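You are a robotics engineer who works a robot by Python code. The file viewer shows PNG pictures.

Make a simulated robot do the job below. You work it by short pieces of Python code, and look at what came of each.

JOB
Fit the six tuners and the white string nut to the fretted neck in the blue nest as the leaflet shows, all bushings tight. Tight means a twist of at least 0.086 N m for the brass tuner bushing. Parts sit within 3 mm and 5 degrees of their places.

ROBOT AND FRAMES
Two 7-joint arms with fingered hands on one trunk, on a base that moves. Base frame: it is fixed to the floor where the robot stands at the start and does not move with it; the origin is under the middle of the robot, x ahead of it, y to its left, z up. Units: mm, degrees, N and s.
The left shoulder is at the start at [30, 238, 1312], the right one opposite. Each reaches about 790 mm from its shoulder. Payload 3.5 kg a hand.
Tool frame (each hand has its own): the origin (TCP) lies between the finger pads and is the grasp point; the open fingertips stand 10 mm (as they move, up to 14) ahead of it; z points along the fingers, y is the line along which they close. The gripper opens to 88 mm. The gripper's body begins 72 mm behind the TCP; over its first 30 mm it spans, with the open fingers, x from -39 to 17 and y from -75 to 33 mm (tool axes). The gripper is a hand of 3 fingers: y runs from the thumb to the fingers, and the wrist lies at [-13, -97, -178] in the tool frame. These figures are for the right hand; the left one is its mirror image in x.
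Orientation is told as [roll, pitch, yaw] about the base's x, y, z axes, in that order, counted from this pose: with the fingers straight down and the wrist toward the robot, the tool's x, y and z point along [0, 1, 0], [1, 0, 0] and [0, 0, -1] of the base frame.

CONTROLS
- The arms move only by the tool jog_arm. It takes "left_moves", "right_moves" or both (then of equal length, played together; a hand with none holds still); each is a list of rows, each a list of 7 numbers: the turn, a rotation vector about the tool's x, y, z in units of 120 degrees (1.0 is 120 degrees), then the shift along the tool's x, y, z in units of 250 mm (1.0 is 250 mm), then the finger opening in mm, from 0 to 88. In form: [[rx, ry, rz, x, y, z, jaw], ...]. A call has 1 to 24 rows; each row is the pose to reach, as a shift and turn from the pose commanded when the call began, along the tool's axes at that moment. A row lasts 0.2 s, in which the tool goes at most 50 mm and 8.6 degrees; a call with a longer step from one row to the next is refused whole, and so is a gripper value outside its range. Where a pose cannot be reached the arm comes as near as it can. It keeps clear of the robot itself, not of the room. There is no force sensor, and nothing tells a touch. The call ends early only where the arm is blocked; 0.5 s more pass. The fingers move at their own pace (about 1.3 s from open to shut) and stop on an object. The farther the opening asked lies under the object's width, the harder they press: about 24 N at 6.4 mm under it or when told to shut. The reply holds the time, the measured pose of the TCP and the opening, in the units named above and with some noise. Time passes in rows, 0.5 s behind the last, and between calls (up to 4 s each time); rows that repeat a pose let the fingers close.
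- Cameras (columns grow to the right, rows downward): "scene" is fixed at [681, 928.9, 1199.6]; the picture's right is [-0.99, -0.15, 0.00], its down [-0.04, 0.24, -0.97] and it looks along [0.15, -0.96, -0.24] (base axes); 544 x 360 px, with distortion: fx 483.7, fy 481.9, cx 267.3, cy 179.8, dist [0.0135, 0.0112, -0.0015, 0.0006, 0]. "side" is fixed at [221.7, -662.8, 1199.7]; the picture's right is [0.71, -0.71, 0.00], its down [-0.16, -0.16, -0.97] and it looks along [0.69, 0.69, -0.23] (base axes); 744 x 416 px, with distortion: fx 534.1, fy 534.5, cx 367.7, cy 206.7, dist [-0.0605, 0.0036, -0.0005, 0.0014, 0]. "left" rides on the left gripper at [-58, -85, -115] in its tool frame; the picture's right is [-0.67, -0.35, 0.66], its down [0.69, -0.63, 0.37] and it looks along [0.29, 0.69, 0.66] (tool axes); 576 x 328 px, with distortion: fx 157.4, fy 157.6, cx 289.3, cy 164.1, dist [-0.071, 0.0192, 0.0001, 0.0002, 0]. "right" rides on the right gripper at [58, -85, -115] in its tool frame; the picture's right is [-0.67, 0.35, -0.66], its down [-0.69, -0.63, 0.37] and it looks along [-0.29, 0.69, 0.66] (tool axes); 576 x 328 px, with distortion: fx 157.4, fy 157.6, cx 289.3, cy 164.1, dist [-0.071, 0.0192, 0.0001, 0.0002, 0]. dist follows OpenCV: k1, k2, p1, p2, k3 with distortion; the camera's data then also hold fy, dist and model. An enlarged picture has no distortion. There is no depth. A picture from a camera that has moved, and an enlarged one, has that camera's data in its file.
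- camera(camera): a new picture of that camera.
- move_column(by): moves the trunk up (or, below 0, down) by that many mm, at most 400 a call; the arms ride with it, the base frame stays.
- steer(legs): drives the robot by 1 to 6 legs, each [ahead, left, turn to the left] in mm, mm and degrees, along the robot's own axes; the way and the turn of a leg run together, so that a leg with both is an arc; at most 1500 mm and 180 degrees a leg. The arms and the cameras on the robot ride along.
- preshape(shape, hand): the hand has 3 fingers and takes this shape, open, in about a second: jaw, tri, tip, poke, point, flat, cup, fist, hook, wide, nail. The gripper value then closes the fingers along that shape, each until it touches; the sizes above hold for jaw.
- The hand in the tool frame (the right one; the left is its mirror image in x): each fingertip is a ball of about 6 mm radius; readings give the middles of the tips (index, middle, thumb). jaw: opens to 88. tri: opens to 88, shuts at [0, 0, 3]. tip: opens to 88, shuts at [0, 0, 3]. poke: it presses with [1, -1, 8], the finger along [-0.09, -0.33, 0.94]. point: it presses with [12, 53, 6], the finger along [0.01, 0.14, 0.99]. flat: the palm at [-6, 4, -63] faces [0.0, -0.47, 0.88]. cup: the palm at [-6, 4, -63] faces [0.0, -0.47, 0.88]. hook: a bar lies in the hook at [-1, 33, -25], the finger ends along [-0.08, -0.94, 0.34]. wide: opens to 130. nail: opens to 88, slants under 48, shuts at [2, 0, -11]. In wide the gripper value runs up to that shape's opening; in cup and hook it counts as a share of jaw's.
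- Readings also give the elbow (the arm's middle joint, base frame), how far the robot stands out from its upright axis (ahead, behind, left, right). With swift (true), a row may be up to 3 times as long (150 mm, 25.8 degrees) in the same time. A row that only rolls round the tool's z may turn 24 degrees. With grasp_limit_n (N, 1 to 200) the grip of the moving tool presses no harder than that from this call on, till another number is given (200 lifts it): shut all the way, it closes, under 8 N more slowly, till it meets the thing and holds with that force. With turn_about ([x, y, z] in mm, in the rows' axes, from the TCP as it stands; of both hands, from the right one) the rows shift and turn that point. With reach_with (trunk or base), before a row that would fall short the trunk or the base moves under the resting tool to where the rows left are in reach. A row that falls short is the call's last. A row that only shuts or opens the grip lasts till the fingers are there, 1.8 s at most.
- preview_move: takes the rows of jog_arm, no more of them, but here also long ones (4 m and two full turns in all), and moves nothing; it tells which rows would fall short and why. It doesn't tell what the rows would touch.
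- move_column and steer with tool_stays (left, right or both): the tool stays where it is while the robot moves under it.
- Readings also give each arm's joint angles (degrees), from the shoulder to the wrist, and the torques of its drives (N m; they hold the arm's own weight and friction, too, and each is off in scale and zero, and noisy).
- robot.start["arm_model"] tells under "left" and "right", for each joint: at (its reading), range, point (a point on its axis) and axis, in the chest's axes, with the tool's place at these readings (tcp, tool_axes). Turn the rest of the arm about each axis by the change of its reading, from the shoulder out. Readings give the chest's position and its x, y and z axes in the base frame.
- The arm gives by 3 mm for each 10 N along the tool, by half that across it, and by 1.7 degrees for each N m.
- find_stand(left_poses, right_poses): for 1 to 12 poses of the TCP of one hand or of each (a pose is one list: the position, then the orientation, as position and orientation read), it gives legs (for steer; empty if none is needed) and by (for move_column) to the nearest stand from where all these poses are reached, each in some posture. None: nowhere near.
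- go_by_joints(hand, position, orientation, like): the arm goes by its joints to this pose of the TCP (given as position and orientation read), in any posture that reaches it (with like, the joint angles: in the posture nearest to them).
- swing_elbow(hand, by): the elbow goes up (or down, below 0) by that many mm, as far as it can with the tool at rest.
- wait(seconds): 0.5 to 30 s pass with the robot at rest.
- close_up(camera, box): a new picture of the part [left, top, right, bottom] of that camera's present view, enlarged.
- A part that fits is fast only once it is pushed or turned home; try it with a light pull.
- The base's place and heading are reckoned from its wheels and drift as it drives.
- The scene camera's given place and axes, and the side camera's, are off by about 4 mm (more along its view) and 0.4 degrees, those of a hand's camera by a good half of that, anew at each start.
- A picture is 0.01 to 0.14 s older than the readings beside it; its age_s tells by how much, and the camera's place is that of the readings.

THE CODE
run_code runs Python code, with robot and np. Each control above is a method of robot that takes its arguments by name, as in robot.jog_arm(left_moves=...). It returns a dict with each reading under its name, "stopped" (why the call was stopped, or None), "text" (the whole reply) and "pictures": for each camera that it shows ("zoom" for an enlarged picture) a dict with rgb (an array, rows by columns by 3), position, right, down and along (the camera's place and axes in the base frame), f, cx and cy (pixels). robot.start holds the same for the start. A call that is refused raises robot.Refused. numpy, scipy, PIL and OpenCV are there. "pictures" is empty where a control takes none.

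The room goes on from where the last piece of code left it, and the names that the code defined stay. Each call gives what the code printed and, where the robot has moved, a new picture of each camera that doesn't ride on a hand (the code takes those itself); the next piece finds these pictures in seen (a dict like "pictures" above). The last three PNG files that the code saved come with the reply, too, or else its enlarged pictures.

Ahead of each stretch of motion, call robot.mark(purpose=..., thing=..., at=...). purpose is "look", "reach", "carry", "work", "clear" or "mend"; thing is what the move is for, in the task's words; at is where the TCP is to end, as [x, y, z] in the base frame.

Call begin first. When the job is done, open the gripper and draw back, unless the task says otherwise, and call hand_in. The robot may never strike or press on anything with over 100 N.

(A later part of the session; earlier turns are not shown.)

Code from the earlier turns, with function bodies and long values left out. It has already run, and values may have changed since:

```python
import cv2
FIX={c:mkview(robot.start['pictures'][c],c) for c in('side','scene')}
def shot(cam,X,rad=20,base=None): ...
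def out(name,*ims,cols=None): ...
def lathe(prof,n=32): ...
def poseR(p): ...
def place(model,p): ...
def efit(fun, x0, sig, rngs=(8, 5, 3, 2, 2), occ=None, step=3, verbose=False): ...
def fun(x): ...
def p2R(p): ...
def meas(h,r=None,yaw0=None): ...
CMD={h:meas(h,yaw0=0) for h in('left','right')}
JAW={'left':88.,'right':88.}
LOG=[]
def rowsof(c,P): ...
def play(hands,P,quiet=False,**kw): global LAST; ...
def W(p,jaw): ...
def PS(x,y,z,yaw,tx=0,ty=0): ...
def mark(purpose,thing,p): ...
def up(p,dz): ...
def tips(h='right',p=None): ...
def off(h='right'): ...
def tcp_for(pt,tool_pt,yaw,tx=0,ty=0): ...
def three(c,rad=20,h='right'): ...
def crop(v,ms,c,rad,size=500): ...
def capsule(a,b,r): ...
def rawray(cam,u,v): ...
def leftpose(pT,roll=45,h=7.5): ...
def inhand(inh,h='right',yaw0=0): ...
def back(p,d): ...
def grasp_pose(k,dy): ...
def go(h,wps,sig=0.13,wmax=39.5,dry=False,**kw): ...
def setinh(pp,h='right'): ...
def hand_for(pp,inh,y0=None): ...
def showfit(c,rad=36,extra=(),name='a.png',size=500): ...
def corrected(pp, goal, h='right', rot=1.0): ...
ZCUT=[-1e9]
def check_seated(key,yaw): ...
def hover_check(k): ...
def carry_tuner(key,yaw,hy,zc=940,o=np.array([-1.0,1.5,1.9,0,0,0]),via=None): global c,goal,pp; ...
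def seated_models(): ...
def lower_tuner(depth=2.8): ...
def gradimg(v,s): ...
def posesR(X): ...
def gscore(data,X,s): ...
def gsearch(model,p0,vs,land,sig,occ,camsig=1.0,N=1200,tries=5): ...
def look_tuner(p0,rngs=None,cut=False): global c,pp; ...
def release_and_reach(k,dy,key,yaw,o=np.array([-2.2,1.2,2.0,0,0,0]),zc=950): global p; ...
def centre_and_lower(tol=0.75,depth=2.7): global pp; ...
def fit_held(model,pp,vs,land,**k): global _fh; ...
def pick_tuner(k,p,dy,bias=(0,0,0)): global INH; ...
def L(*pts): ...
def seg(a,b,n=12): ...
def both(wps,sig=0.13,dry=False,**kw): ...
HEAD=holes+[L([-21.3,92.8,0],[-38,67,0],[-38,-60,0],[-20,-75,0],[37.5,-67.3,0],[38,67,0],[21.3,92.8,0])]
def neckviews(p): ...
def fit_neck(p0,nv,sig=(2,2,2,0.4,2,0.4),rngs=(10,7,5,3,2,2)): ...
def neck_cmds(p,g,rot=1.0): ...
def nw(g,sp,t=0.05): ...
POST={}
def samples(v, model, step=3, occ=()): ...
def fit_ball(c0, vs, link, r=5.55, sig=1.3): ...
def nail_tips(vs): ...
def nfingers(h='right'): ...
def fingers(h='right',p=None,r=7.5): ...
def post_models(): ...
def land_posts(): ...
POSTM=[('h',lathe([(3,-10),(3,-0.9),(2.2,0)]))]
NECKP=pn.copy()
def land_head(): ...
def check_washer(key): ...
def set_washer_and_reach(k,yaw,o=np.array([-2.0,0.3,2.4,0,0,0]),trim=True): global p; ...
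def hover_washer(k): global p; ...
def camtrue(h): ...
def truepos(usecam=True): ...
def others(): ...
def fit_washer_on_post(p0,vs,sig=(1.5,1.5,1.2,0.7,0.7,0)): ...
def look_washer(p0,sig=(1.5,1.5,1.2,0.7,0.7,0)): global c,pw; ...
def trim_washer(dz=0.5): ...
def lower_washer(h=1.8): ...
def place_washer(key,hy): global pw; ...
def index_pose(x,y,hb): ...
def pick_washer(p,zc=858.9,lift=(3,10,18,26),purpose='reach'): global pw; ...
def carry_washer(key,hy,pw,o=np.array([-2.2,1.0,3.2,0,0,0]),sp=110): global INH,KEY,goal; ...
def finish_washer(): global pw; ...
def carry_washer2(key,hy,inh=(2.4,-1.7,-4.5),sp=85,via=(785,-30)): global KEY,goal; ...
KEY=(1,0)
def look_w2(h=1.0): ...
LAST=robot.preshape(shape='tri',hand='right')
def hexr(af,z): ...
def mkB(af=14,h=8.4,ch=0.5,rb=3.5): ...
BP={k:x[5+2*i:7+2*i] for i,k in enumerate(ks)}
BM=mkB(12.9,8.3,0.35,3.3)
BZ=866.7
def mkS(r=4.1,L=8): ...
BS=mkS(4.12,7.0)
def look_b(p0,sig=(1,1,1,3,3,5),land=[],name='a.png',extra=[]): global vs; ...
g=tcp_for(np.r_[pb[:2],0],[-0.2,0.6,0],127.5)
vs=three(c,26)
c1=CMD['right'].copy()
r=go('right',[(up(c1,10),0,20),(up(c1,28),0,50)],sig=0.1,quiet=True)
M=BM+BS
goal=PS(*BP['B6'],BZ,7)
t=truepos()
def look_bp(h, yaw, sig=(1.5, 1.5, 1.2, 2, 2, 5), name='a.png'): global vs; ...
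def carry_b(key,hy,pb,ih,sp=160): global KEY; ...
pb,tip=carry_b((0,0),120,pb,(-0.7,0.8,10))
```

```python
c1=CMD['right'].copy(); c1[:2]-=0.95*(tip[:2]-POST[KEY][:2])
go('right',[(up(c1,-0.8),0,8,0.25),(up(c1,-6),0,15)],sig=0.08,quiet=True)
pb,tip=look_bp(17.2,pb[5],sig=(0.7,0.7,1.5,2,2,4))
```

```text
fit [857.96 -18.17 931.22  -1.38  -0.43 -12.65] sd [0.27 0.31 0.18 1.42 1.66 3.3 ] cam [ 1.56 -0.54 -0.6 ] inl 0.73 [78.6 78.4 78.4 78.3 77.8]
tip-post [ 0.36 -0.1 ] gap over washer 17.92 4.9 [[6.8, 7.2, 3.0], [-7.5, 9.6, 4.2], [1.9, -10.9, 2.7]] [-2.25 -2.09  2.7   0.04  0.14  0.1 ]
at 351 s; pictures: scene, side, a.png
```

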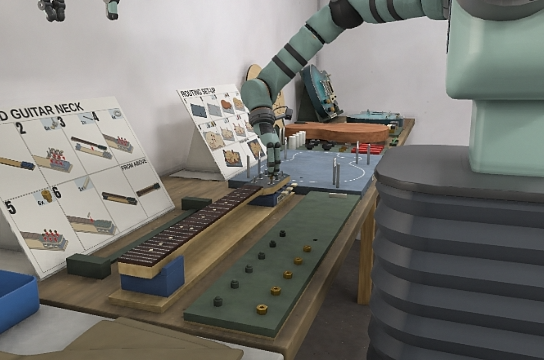

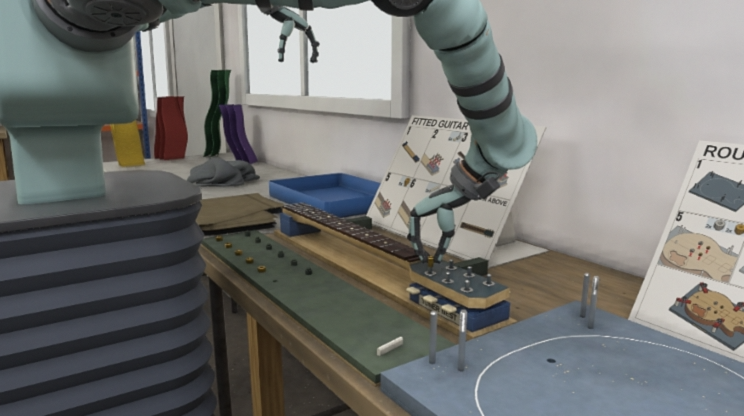

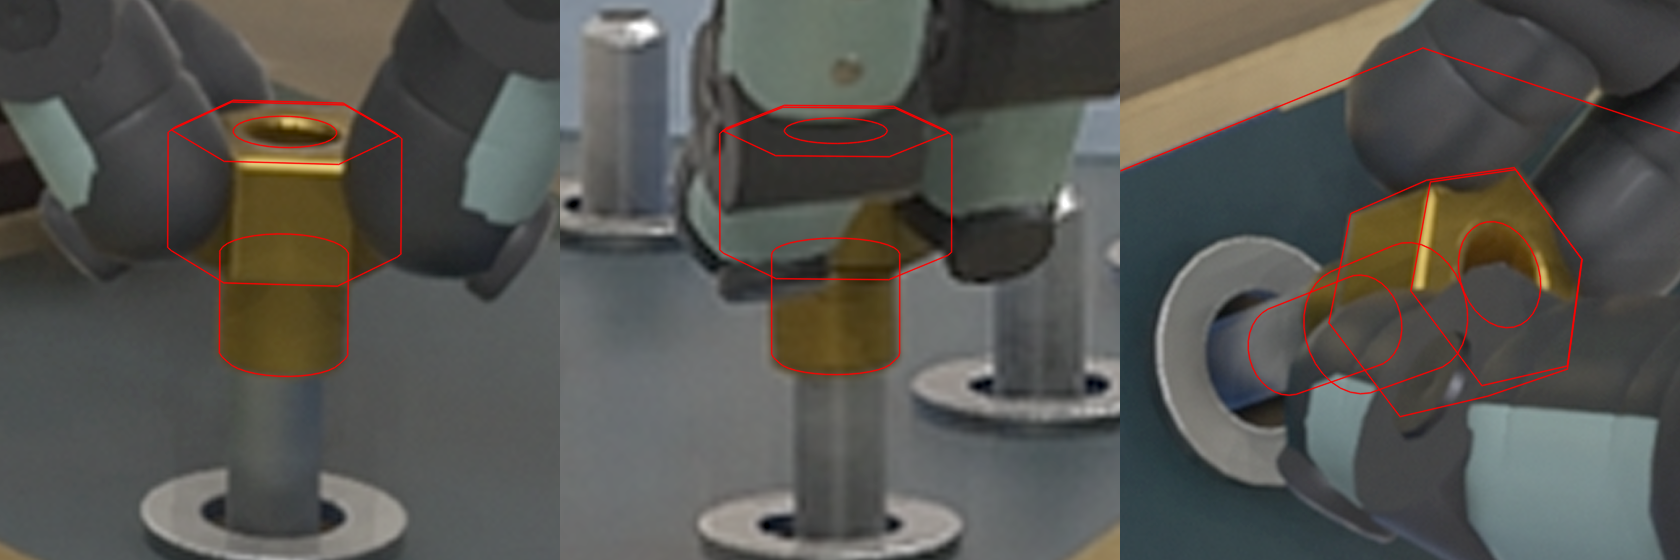

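```python
c1=CMD['right'].copy(); c1[:2]+=[-0.2,0.3]
go('right',[(up(c1,-9),0,25),(up(c1,-13.6),0,12)],sig=0.08,quiet=True); print(CMD['right'])
pb,tip=look_bp(4.6,pb[5],sig=(0.5,0.5,2,2,2,4)); print(LAST['right_joint torques'])
```

```text
[859.4 -19.1 924.1   0.    0.  120. ]
fit [857.61 -17.81 919.87  -0.82   0.36 -14.47] sd [0.26 0.31 0.24 1.42 1.44 3.36] cam [ 1.15  0.21 -0.61] inl 0.77 [64.9 64.8 64.5 64.4 64.1]
tip-post [-0.09  0.33] gap over washer 6.57 5.5 [[8.2, 6.6, 3.2], [-8.3, 9.4, 3.5], [0.7, -9.7, 3.2]] [-2.2  -0.59  3.3   0.09  0.05  0.  ]
[11.67, 4.64, 3.01, -3.0, -0.02, -0.29, -0.11]
at 352 s; pictures: scene, side, a.png
```

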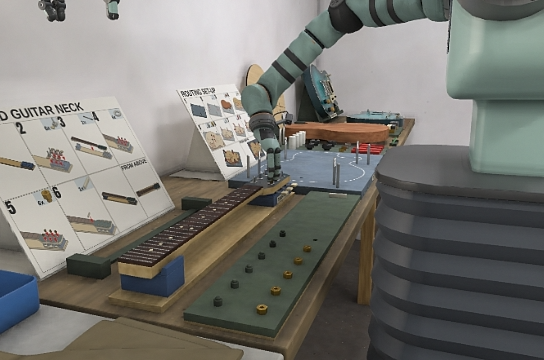

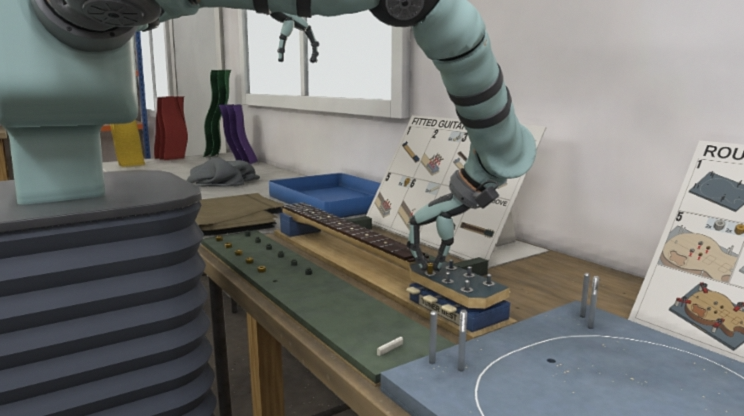

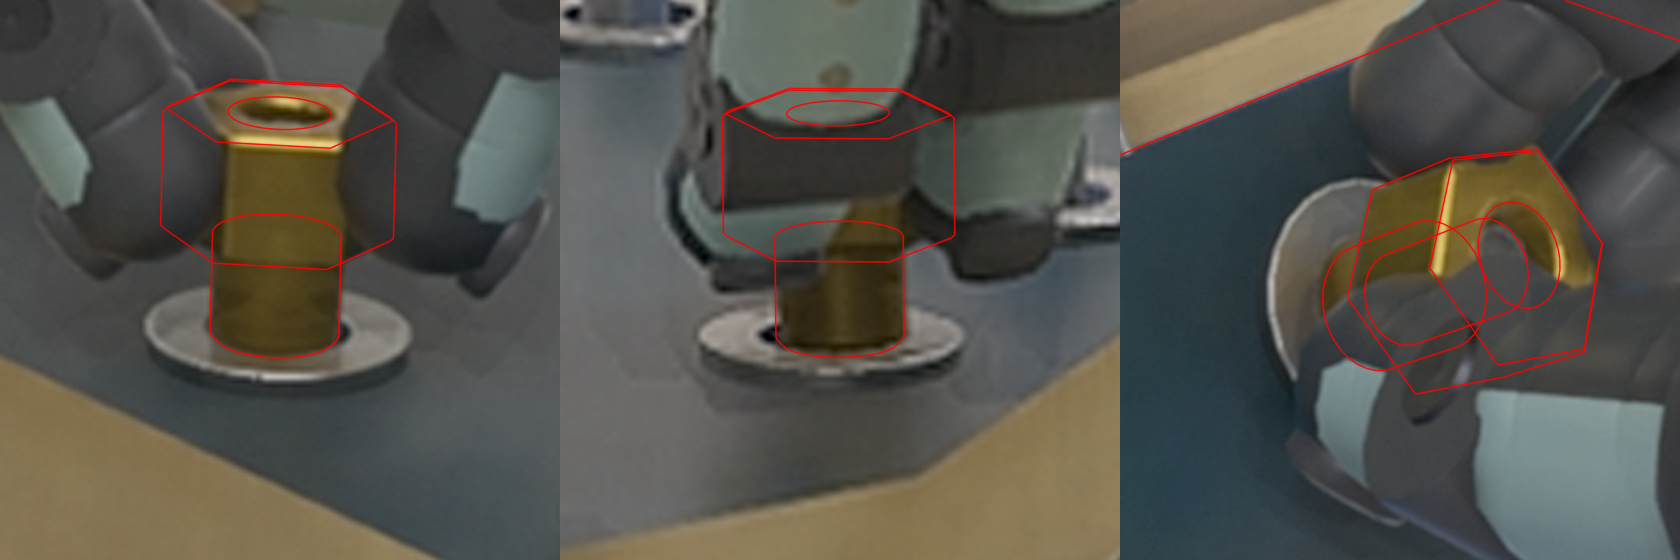

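```python
def roll(y1,jaw,rate=20,**kw):
    c0=CMD['right'].copy(); d=y1-c0[5]; n=int(np.ceil(abs(d)/rate+0.8))
    w=np.ones(n); w[0]=w[-1]=0.6; s=np.cumsum(w)/w.sum()
    return play(['right'],np.array([W(np.r_[c0[:5],c0[5]+d*a],jaw) for a in s]),quiet=True,**kw)
mark('work','bushing',PS(*POST[KEY][:2],925,0))
r=roll(30,0,15); print(r['time'],r['right_joint torques'],np.round(r['right_joint angles']))
pb,tip=look_bp(5.6,pb[5]-90,sig=(0.5,0.5,2,2,2,8))
```

```text
354.3 [11.21, 5.7, 4.74, -1.41, -0.17, -0.13, -0.08] [  79.   70. -122.  105.   11.  -16.   97.]
fit [ 857.79  -17.94  918.52   -1.65   -0.54 -102.99] sd [0.28 0.34 0.29 1.74 1.45 4.38] cam [ 1.26 -0.67  0.15] inl 0.70 [76.3 76.2 76.2 76.2 76.1]
tip-post [0.2 0.1] gap over washer 5.22 4.9 [[7.8, 7.3, 3.4], [-8.1, 7.9, 3.2], [-0.2, -10.2, 2.0]] [-2.42 -0.53  3.1  -0.09 -0.05 -0.3 ]
at 354 s; pictures: scene, side, a.png
```

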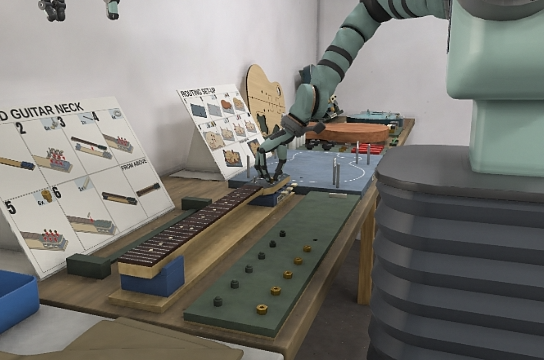

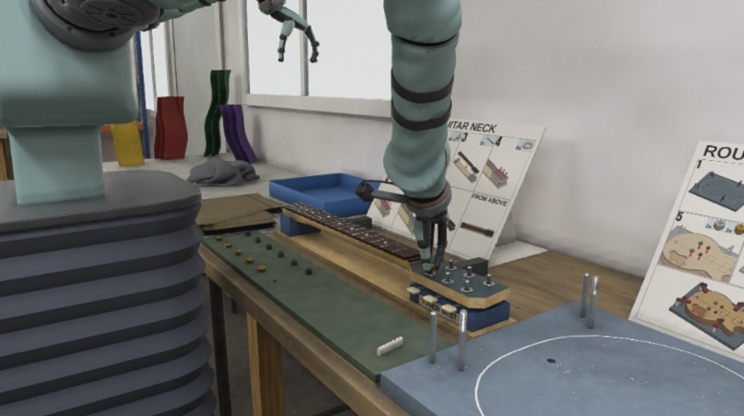

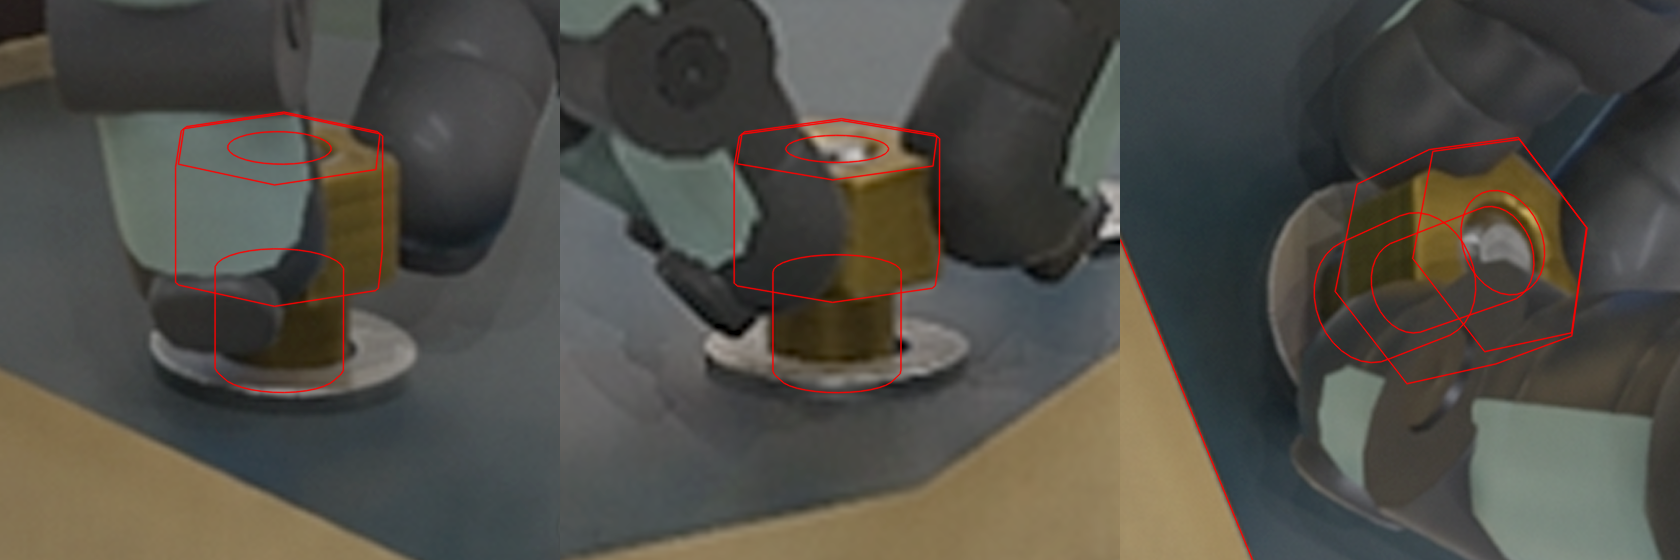

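```python
c1=up(CMD['right'],-3); r=go('right',[(c1,0,10)],sig=0.08,quiet=True); print(r['right_joint torques'])
pb,tip=look_bp(3.6,-88,sig=(0.4,0.4,1.5,1.5,1.5,12))
```

```text
[11.64, 5.79, 4.9, -1.59, -0.14, -0.33, -0.02]
fit [857.53 -17.96 916.04  -0.57  -0.8  -95.8 ] sd [0.3  0.31 0.28 1.36 1.26 3.91] cam [ 0.31 -0.47 -0.25] inl 0.70 [76.  76.  75.9 75.8 75.7]
tip-post [-0.04  0.21] gap over washer 2.74 6.7 [[7.8, 7.5, 3.2], [-8.1, 7.9, 3.2], [-0.2, -10.2, 2.0]] [-2.08 -0.67  2.6   0.    0.   -0.3 ]
at 355 s; pictures: scene, side, a.png
```

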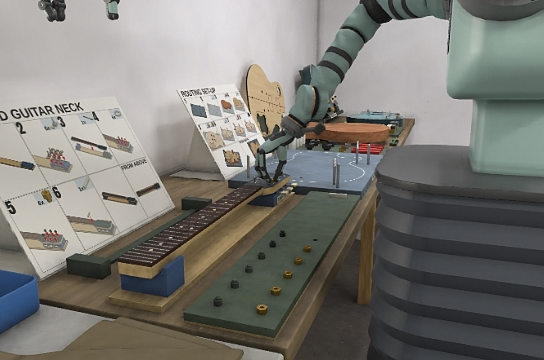

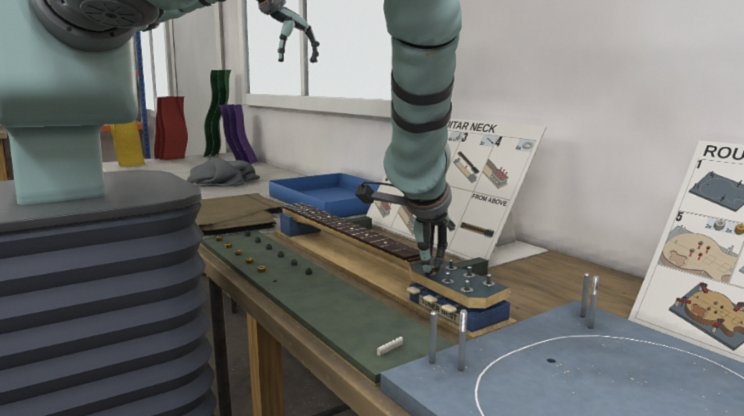

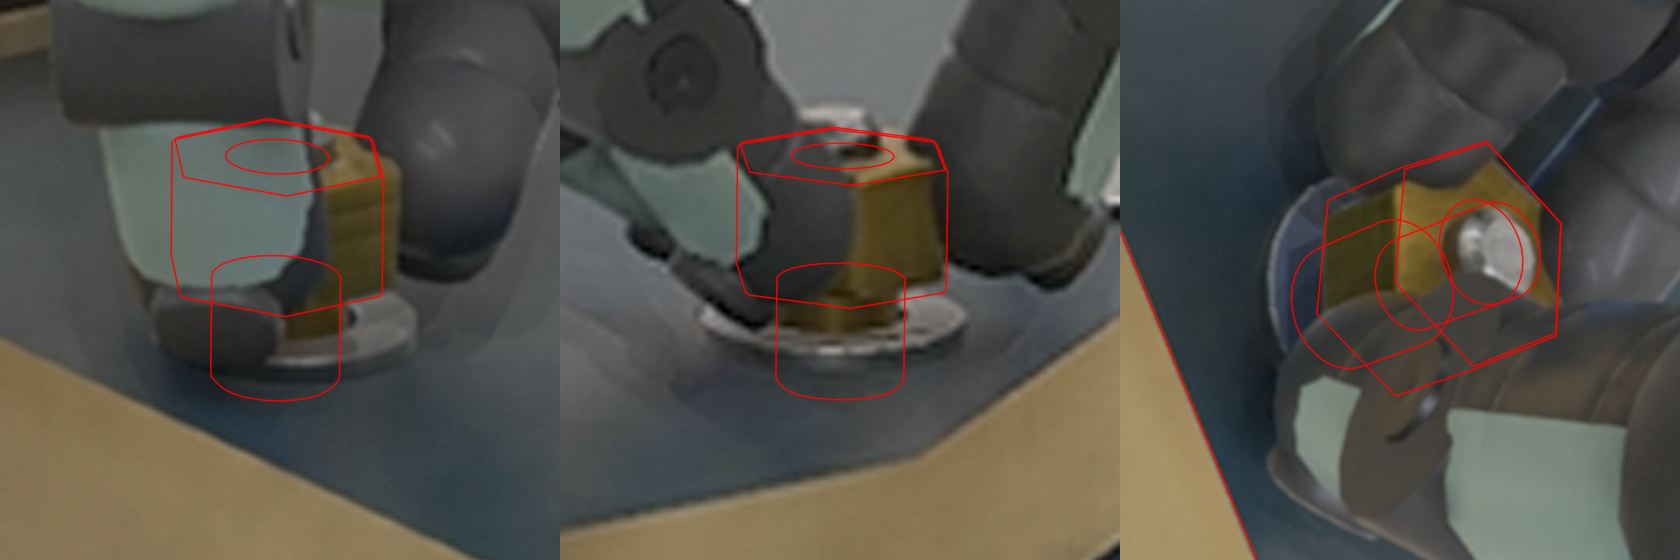

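```python
def tfingers(r=(5.0,5.0,6.0)):
    t=truepos(False); R=p2R(meas('right')); res=[]
    for i,tp in enumerate(LAST['right_fingertips']):
        tp=np.array(tp); s=-1 if i==2 else 1
        a=tp+[0,s*(5 if i==2 else 8),-13]; b=tp+[0,s*(10 if i==2 else 14),-40]
        res+=[capsule(t+R@tp,t+R@a,r[i]),capsule(t+R@a,t+R@b,r[i]+2.5)]
    return res
def hexview(v,p):
    # hex with the upright edges that this view sees
    R=poseR(p); d=R.T@(v.o-p[:3]); L=[]; cs=hexr(12.9,0)
    for j in range(6):
        n1=cs[j]+cs[j-1 if j else 5]; n2=cs[j]+cs[j+1]
        if n1[:2]@(d-cs[j])[:2]>0.15*np.linalg.norm(n1)*np.linalg.norm(d[:2]) and n2[:2]@(d-cs[j])[:2]>0.15*np.linalg.norm(n2)*np.linalg.norm(d[:2]): L.append(('l',np.array([cs[j]+[0,0,0.6],cs[j]+[0,0,7.4]])))
    return [BM[0],('l',hexr(12.7,7.95)),BM[2]]+L
def fit_hex(h0,y0,hs=1.2,ys=30,name='a.png',hand=True,show=True):
    global vs
    c=np.r_[POST[KEY][:2],913.3+h0+3]; vs=three(c,22) if hand else [shot('side',c,20),shot('scene',c,20)]
    fo=tfingers()+others() if hand else others(); ZCUT[0]=913.8; res=[]
    post=place([('h',lathe([(3,-max(0.3,5.1-h0)),(3,-1.1),(1.9,0)]))],POST[KEY]) if h0<4.5 else []
    for y in y0+np.arange(-ys,ys+1,10):
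        p0=PS(*POST[KEY][:2],913.3+h0,y); ms=[hexview(v,p0) for v in vs]
        def f(x):
            o=[]
            for v,m in zip(vs,ms):
                mm=place(m,x[:6])
                o.append((v,mm if v.cam in FIX else [(k,a+x[6:9]) for k,a in mm+post]))
            return o
        x=efit(f,np.r_[p0,CAMO],[0.25,0.25,hs,0.5,0.5,6,1.2,1.2,1.2],(6,4,3,2,2),occ=lambda v:fo+(post if v.cam in FIX else []))
        res.append((efit.inl,x,f(x),efit.sd))
    res.sort(key=lambda a:-a[0]); i,x,ff,sd=res[0]; ZCUT[0]=-1e9
    print('gap %.2f (sd %.2f) yaw %.1f (mod 60: %.1f, sd %.1f) inl %.2f'%(x[2]-913.3,sd[2],x[5],x[5]%60,sd[5],i),'xy',x[:2]-POST[KEY][:2],'cam',x[6:],'| others',[(round(r[1][5]%60),round(r[0],2)) for r in res[1:4]])
    if show: out(name,*[crop(v,[m],c,15,520) for v,m in ff])
    fit_hex.ff=ff; fit_hex.c=c
    return x[2]-913.3,x[5]
CAMO=np.array([1.2,-0.6,-0.3])
gp,hy=fit_hex(2.7,-88,name='b.png')
c1=up(CMD['right'],-2); r=go('right',[(c1,0,10)],sig=0.08,quiet=True); print(r['right_joint torques'],off())
gp,hy=fit_hex(1.6,hy,ys=10)
```

```text
gap 3.06 (sd 0.16) yaw -88.9 (mod 60: 31.1, sd 1.5) inl 0.59 xy [ 0.01 -0.  ] cam [ 0.41 -0.76 -0.87] | others [(30, np.float64(0.57)), (24, np.float64(0.53)), (44, np.float64(0.49))]
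[10.05, 4.86, 4.55, -1.0, -0.14, -0.07, -0.02] [-1.05  1.37  4.5  -0.09 -0.05 -0.3 ]
gap 1.04 (sd 0.18) yaw -96.8 (mod 60: 23.2, sd 1.7) inl 0.51 xy [-0.04  0.06] cam [ 1.34  0.14 -0.21] | others [(28, np.float64(0.47)), (35, np.float64(0.4))]
at 356 s; pictures: scene, side, b.png, a.png
```

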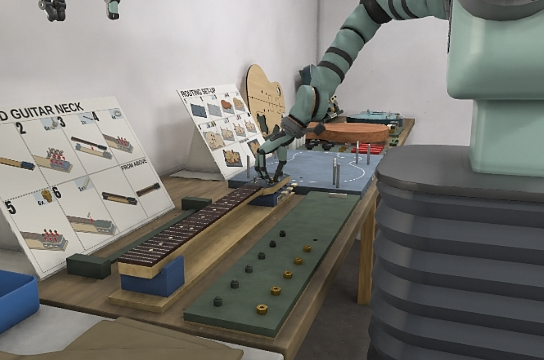

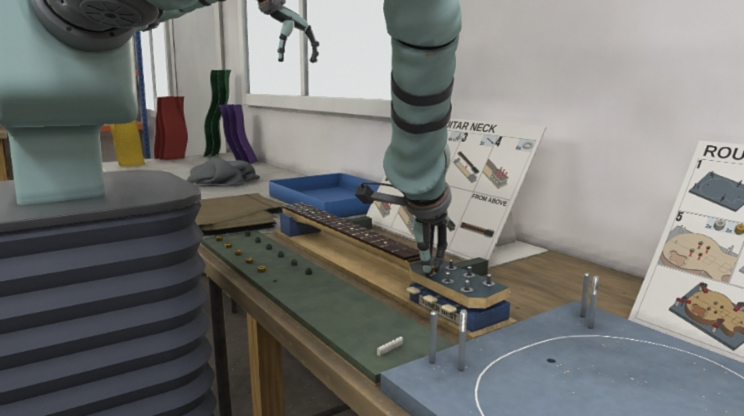

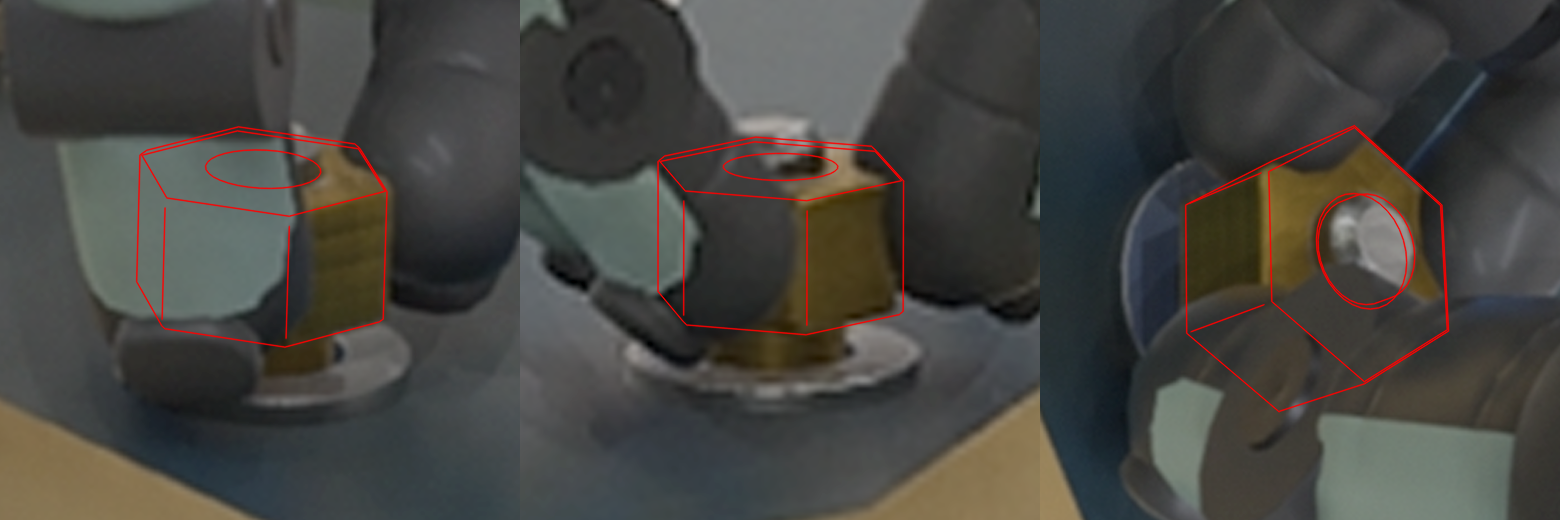

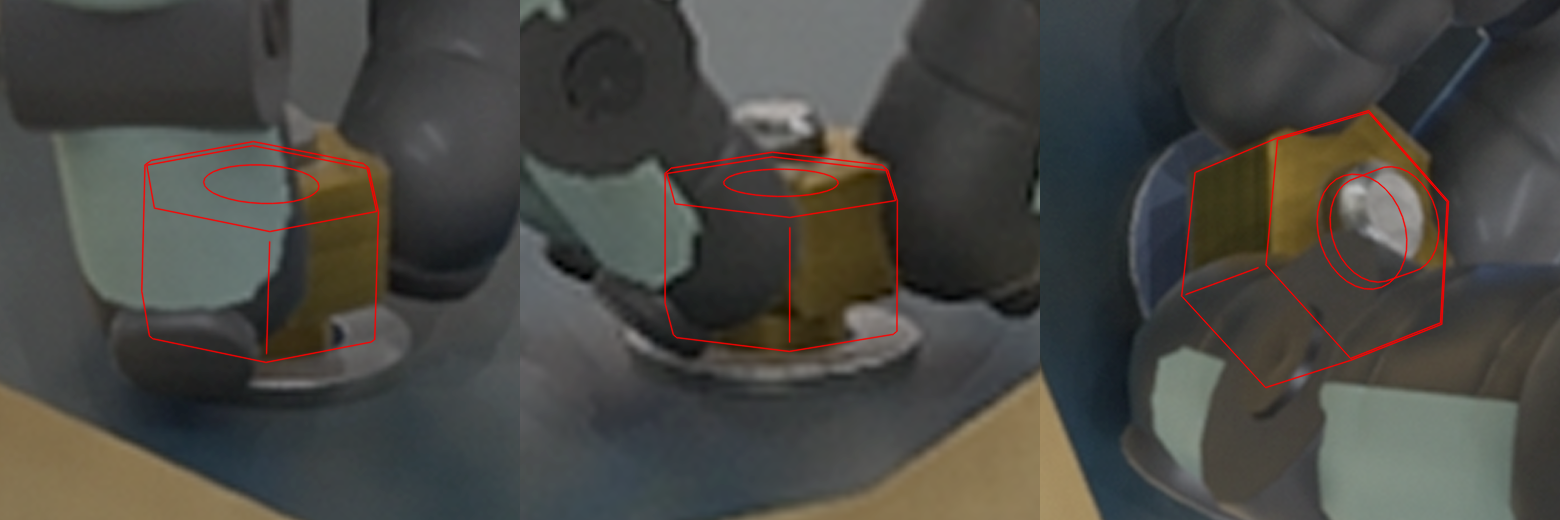

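```python
from scipy.spatial import ConvexHull
def goldmask(im):
    a=im.astype(np.float32)+1; r,g,b=a[...,0],a[...,1],a[...,2]
    return np.clip(((r-b)/(r+b)-0.25)/0.15,0,1)*np.clip((r-25)/10,0,1)
def hex_grid(views,hs,ys,key):
    S=np.zeros((len(hs),len(ys)))
    for v in views:
        c=np.r_[POST[key][:2],919]; px=v.proj(c)[0]; rp=13*v.f/((c-v.o)@v.R[:,2]); s=100/rp; Mx=np.array([[s,0,100-s*px[0]],[0,s,100-s*px[1]]])
        G=goldmask(cv2.warpAffine(v.rgb,Mx,(200,200),flags=cv2.INTER_LINEAR))
        for i,h in enumerate(hs):
            for j,y in enumerate(ys):
                m=np.zeros((200,200),np.uint8)
                for k,a in place([BM[0],('h',lathe([(4.15,0),(4.15,-h-0.3)],16))],PS(*POST[key][:2],913.3+h,y)):
                    q=v.proj(a)*s+Mx[:,2]; cv2.fillConvexPoly(m,np.round(cv2.convexHull(q.astype(np.float32))*16).astype(np.int32),255,cv2.LINE_AA,4)
                S[i,j]+=(G*(1-m/255.)).sum()
    return S
def fit_hex(h0=None,y0=None,name='a.png',hand=True,show=True,key=None):
    global vs
    key=key or KEY; c=np.r_[POST[key][:2],919]; vs=three(c,22) if hand else [shot('side',c,20),shot('scene',c,20)]
    hs=np.arange(-0.5,7.6,0.25); ys=np.arange(0,60,5); S=hex_grid(vs[:2],hs,ys,key); i,j=np.unravel_index(S.argmin(),S.shape); hb=hs[i]
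    oth=[q for k in POST if k!=key for q in place(POSTM,POST[k])]
    fo=(tfingers() if hand else [])+oth; ZCUT[0]=913.8; res=[]
    post=place([('h',lathe([(3,-max(1.2,5.1-hb)),(3,-1.1),(1.9,0)]))],POST[key]) if hb<3.8 else []
    for y in ys[j]+np.array([-15,-7,0,7,15,30]):
        p0=PS(*POST[key][:2],913.3+hb,y); ms=[hexview(v,p0) for v in vs]
        def f(x,ms=ms):
            o=[]
            for v,m in zip(vs,ms):
                mm=place(m,x[:6]); o.append((v,mm if v.cam in FIX else [(k,a+x[6:9]) for k,a in mm+post]))
            return o
        x=efit(f,np.r_[p0,CAMO],[0.2,0.2,0.3,0.4,0.4,5,1.2,1.2,1.2],(5,3,2,2),occ=lambda v:fo+(post if v.cam in FIX else []))
        res.append((efit.inl,x,f(x),efit.sd))
    res.sort(key=lambda a:-a[0]); n,x,ff,sd=res[0]; ZCUT[0]=-1e9
    print('grid h %.2f y %d | gap %.2f yaw mod 60 %.1f inl %.2f'%(hb,ys[j],x[2]-913.3,x[5]%60,n),'xy',x[:2]-POST[key][:2],'cam',x[6:],[(round(r[1][5]%60),round(float(r[0]),2)) for r in res[1:3]])
    fit_hex.ims=[crop(v,[m],c,15,500) for v,m in ff]; fit_hex.raw=[crop(v,[],c,15,500) for v,m in ff]
    if show: out(name,*fit_hex.ims)
    return x[2]-913.3,x[5]%60
fit_hex(name='b.png')
r=roll(-100,0,20); print(r['time'],r['right_joint torques'],np.round(r['right_joint angles']),off(),r['right_fingertips'],r["right joints allow a turn about the tool's z of"])
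fit_hex()
```

```text
grid h 2.75 y 50 | gap 2.93 yaw mod 60 33.1 inl 0.51 xy [0.03 0.03] cam [ 1.31 -0.37 -0.21] [(40, 0.42), (11, 0.39)]
358.6 [7.98, 2.94, 1.15, 2.52, -0.65, -0.74, -0.06] [  25.    4.   -6.   86.   44. -164.  172.] [-0.62  1.25  2.4   0.33  0.14 -0.1 ] [[6.7, 4.9, 2.9], [-7.7, 7.7, 3.3], [0.8, -6.3, 1.3]] [20.0, -130.0]
grid h 1.50 y 55 | gap 1.45 yaw mod 60 25.1 inl 0.33 xy [-0.02  0.01] cam [ 0.83 -0.36 -0.28] [(10, 0.33), (39, 0.3)]
at 359 s; pictures: scene, side, b.png, a.png
```

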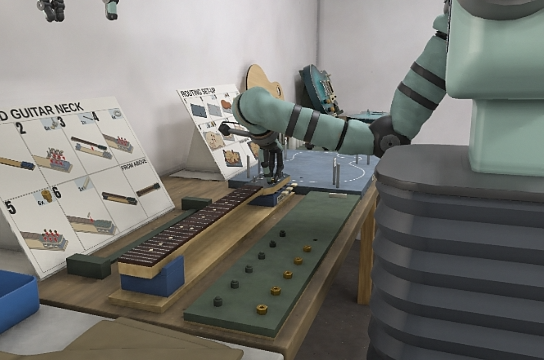

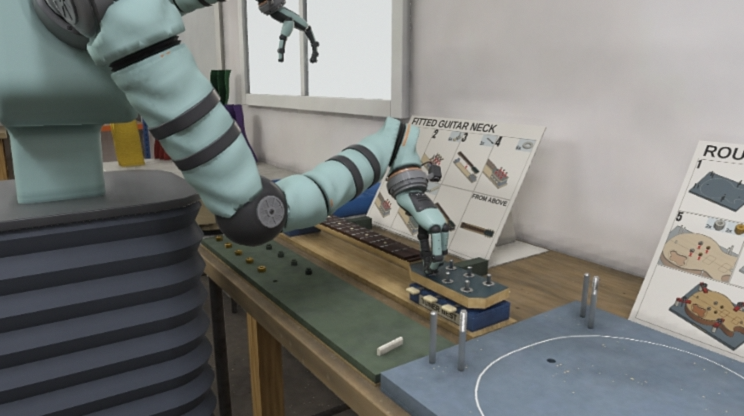

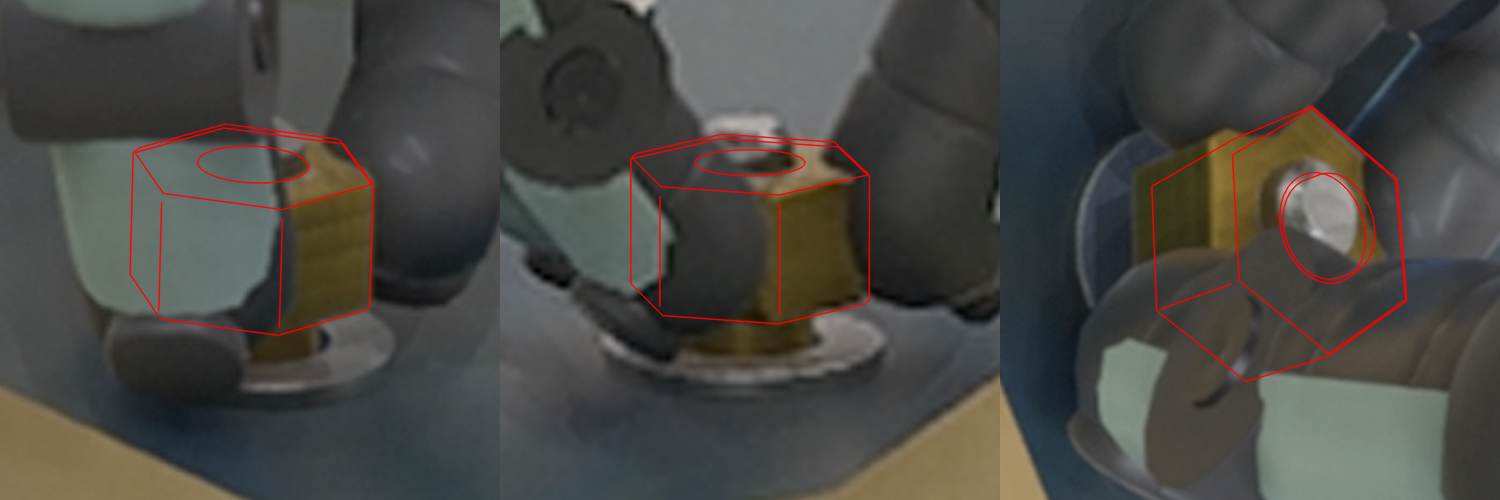

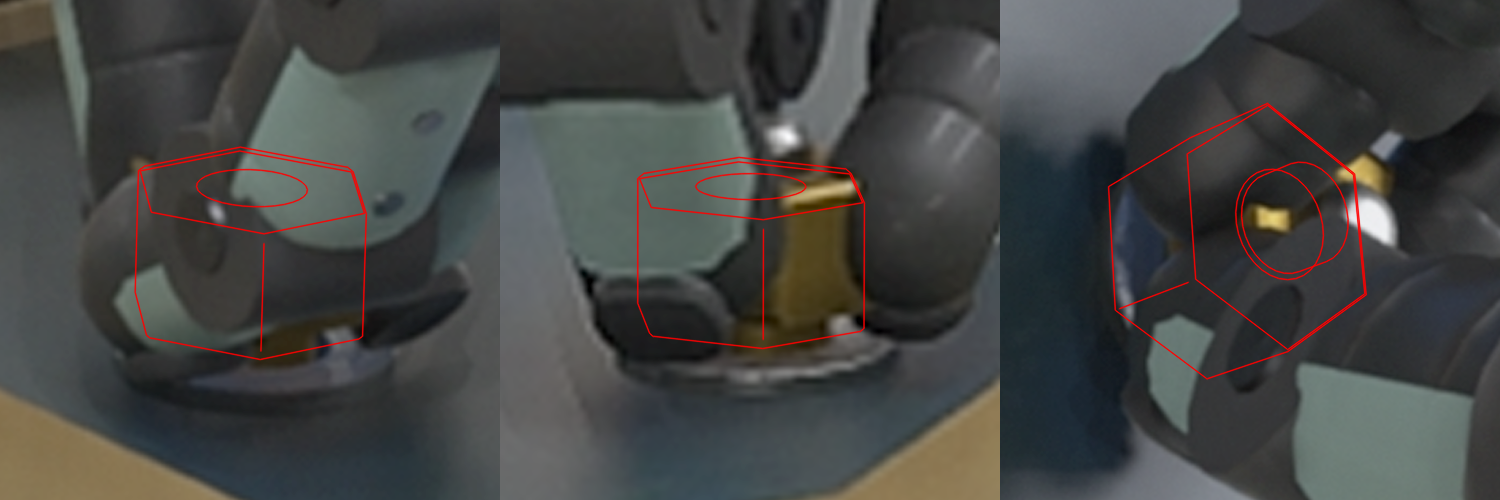

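```python
r=robot.camera(camera='side'); print([k for k in r]); print(r['text'][:600])
T=[]
for i in range(6):
    r=robot.camera(camera='side')
    if 'right_joint torques' in r: T.append(r['right_joint torques']); print(r['time'],r['right_joint torques'],r['right_position'],r['right_fingertips'])
print(LAST['right_elbow'])
```

```text
['stopped', 'text', 'taken', 'pictures']
taken
[582.1, -89.7, 1042.4]
at 359 s; pictures: none, as the robot has not moved
```

```python
c0=CMD['right'].copy(); r=play(['right'],np.array([W(c0,21)]),quiet=True); print(r['right_joint torques'],off(),r['right_fingertips'])
def cam_on_post(hgap,y):
    # hand-camera registration on the bushing, the post and the headstock
    v=shot('right',np.r_[POST[KEY][:2],919],26); p0=PS(*POST[KEY][:2],913.3+hgap,y)
    post=place([('h',lathe([(3,-max(1.2,5.1-hgap)),(3,-1.1),(1.9,0)]))],POST[KEY])
    land=post+[m for m in place(HEAD[6:],NECKP)]
    q=fit_held(BM,p0,[v],land,sig=(0.01,0.01,0.2,0.01,0.01,15),other=others()); return q
CAMO=np.array([0,0,0.]); gp,hy=fit_hex(name='b.png')
q=cam_on_post(gp,hy); t=truepos(); print('true-cmd',t-CMD['right'][:3],'post in tool',p2R(CMD['right']).T@(POST[KEY][:3]-t)); showfit(np.r_[POST[KEY][:2],919],24,size=700)
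```

```text
[9.54, 2.16, 0.97, 3.33, -0.35, -0.42, -0.06] [-1.42 -0.94  3.2   0.23  0.16 -0.1 ] [[6.1, 17.6, 3.1], [-6.8, 16.1, 3.6], [0.2, -18.6, 3.4]]
grid h 2.25 y 50 | gap 2.37 yaw mod 60 28.7 inl 0.56 xy [-0.06 -0.02] cam [-0.66 -0.52 -0.77] [(28, 0.52), (39, 0.41)]
fit [857.66 -18.24 915.66  -0.     0.    26.76] sd [0.01 0.01 0.19 0.01 0.01 1.13] cam [-0.37 -0.21  0.67] inl 0.65 [106.7 106.5 106.4 106.1 105.7]
true-cmd by reading [-1.34  0.34  3.58] by camera [-2.07  2.16  1.69]
true-cmd [-1.91  1.53  2.99] post in tool [ 0.29  0.62 -4.64]
at 361 s; pictures: scene, side, b.png, a.png
```

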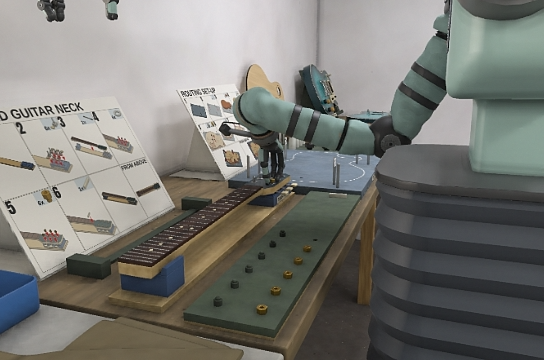

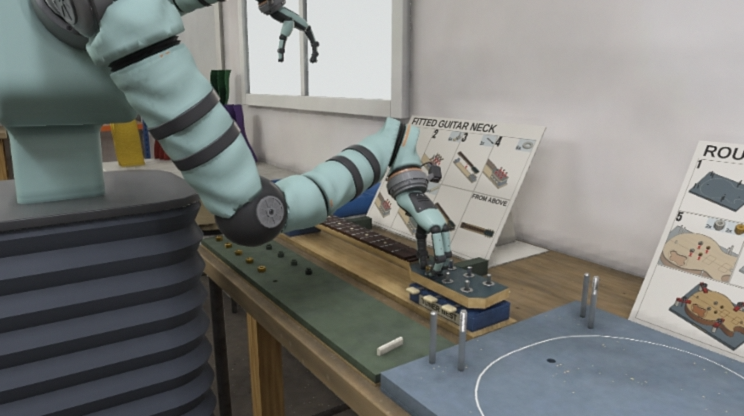

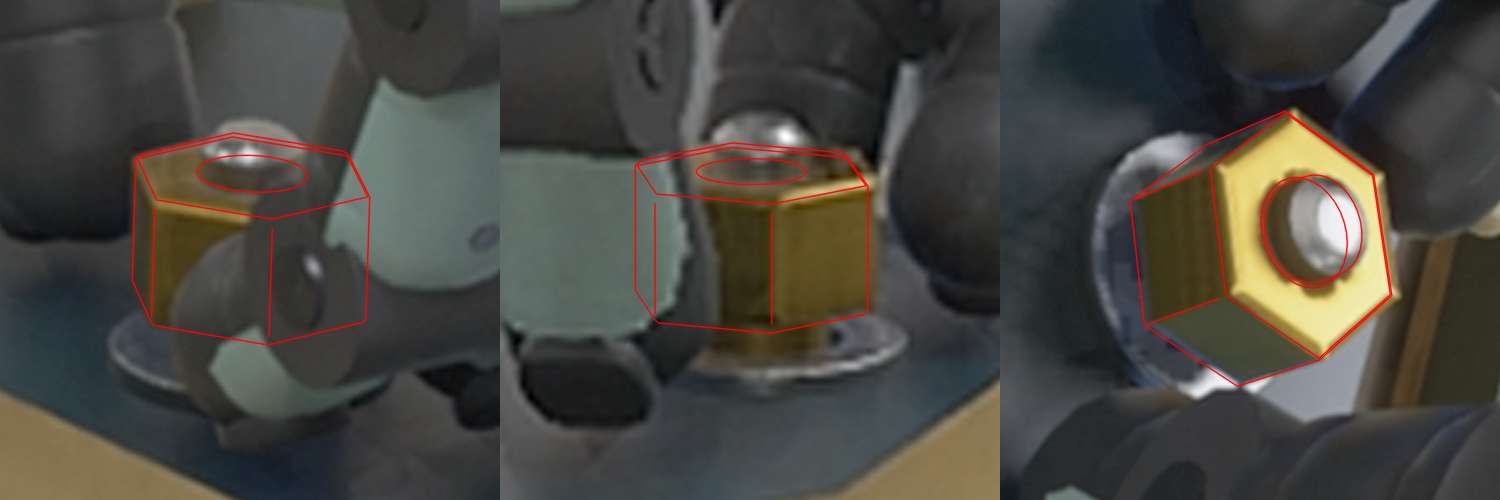

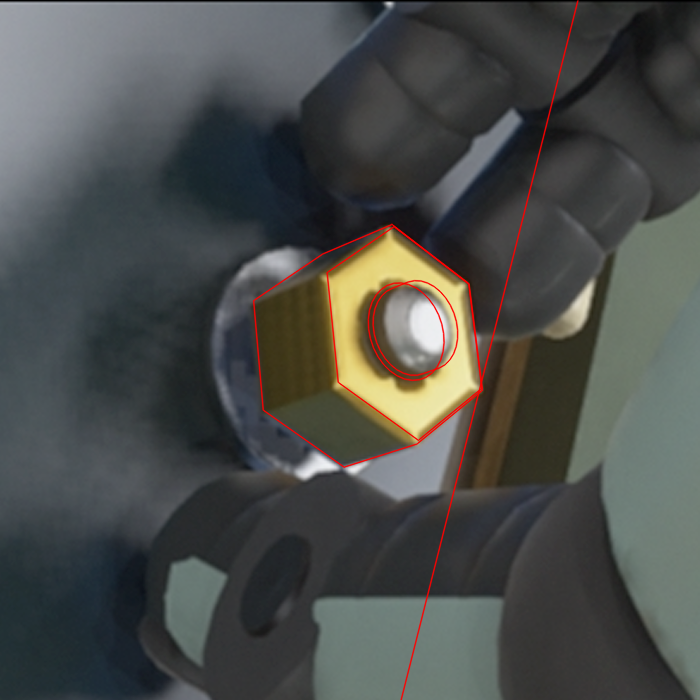

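```python
def ramp(y0,y1,rate=23.5):
    d=y1-y0; n=int(np.ceil(abs(d)/rate+0.9)); w=np.ones(n); w[0]=w[-1]=0.55; return list(y0+d*np.cumsum(w)/w.sum())
def rolls(seq,**kw):
    # seq: (yaw, jaw) rows, pure rolls about the tool's z
    global LAST
    c0=CMD['right'].copy(); assert np.abs(c0[3:5]).max()<0.01 and len(seq)<=24
    r=robot.jog_arm(right_moves=[[0,0,float(-(y-c0[5])/120),0,0,0,float(j)] for y,j in seq],**kw); LAST=r
    CMD['right'][5]=seq[-1][0]; JAW['right']=seq[-1][1]; LOG.append(('right',CMD['right'].copy(),meas('right'),r))
    print('t',r['time'],'yaw',CMD['right'][5],'off',off(),'open',r['right_opening'],r['right_fingertips'],'tq',r['right_joint torques'],'q',np.round(r['right_joint angles']))
    if r['stopped'] or np.linalg.norm(off()[:3])>8 or abs(off()[5])>3: print(r['text']); raise RuntimeError('stopped')
    return r
y0=CMD['right'][5]
print(robot.preview_move(right_moves=[[0,0,float(-(y-y0)/120),0,0,0,21] for y in ramp(y0,118)+ramp(118,-92)])['text'])
r=rolls([(y,21) for y in ramp(y0,118)]+[(118,5)],grasp_limit_n=7)
gp,hy=fit_hex(name='b.png')
```

```text
every row is in reach
right fingertips at the last pose, as now bent (base frame): [[843.0, -198.0, 918.0], [830.0, -194.0, 918.0], [844.0, -163.0, 919.0]]
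t 364.5 yaw 118.0 off [-1.38 -1.14  1.4   0.    0.   -0.1 ] open 10.9 [[6.6, 8.9, 2.8], [-8.2, 9.7, 1.9], [0.5, -10.6, 1.8]] tq [11.43, 6.7, 5.18, 0.42, 0.62, -0.09, -0.04] q [ 47.  52. -57.  65. 139. -98. -77.]
grid h 2.00 y 30 | gap 2.27 yaw mod 60 25.3 inl 0.70 xy [0.01 0.04] cam [ 0.09 -0.2  -0.12] [(30, 0.69), (24, 0.67)]
at 364 s; pictures: scene, side, b.png
```

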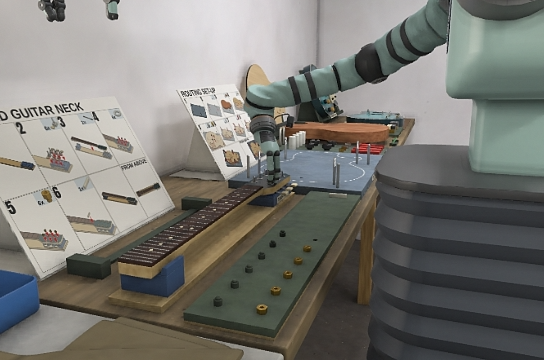

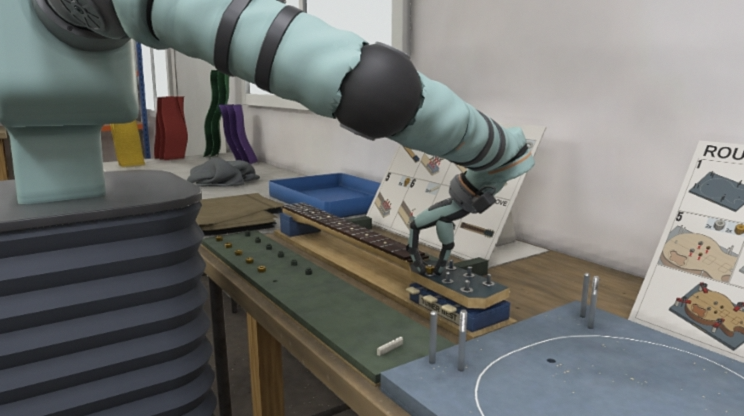

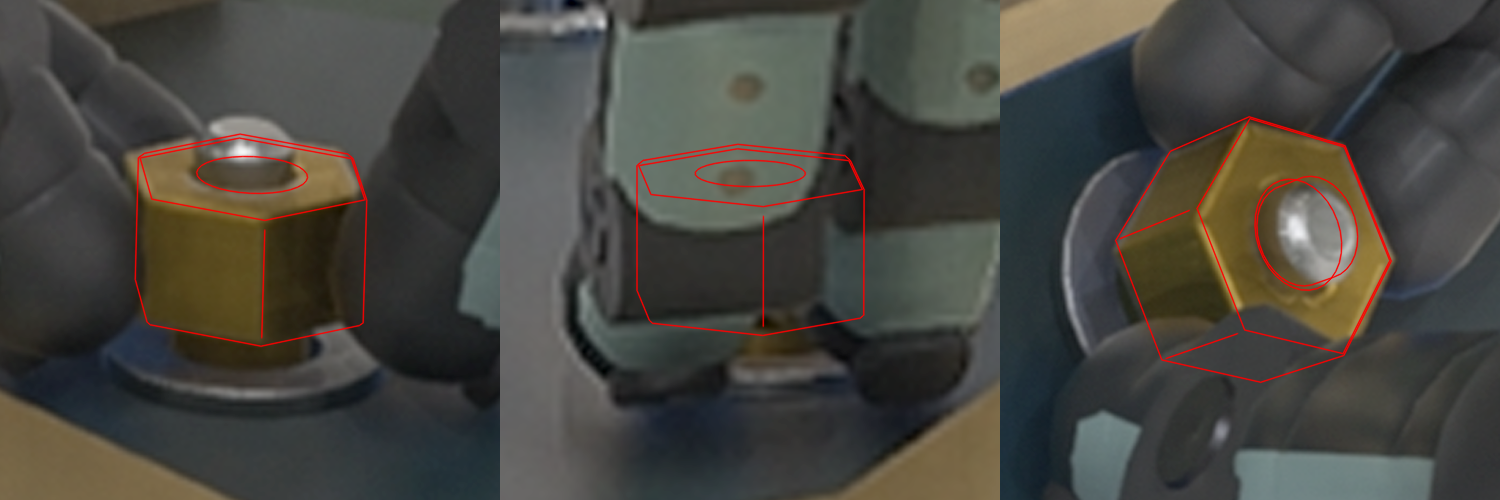

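```python
r=rolls([(y,5) for y in ramp(118,-92)]+[(-92,21)])
gp,hy=fit_hex(name='b.png')
```

```text
t 367.9 yaw -92.0 off [-1.41  0.08  3.    0.2  -0.11  0.1 ] open 21.9 [[6.5, 17.1, 2.7], [-8.1, 16.0, 3.6], [-0.1, -17.1, 2.2]] tq [9.66, 1.56, 0.98, 3.03, -0.44, -0.45, -0.03] q [  22.    4.   -6.   89.   31. -151.  154.]
grid h 1.75 y 45 | gap 1.98 yaw mod 60 31.3 inl 0.47 xy [-0.08  0.05] cam [-0.3  -0.06 -0.06] [(37, 0.43), (43, 0.35)]
at 368 s; pictures: scene, side, b.png
```

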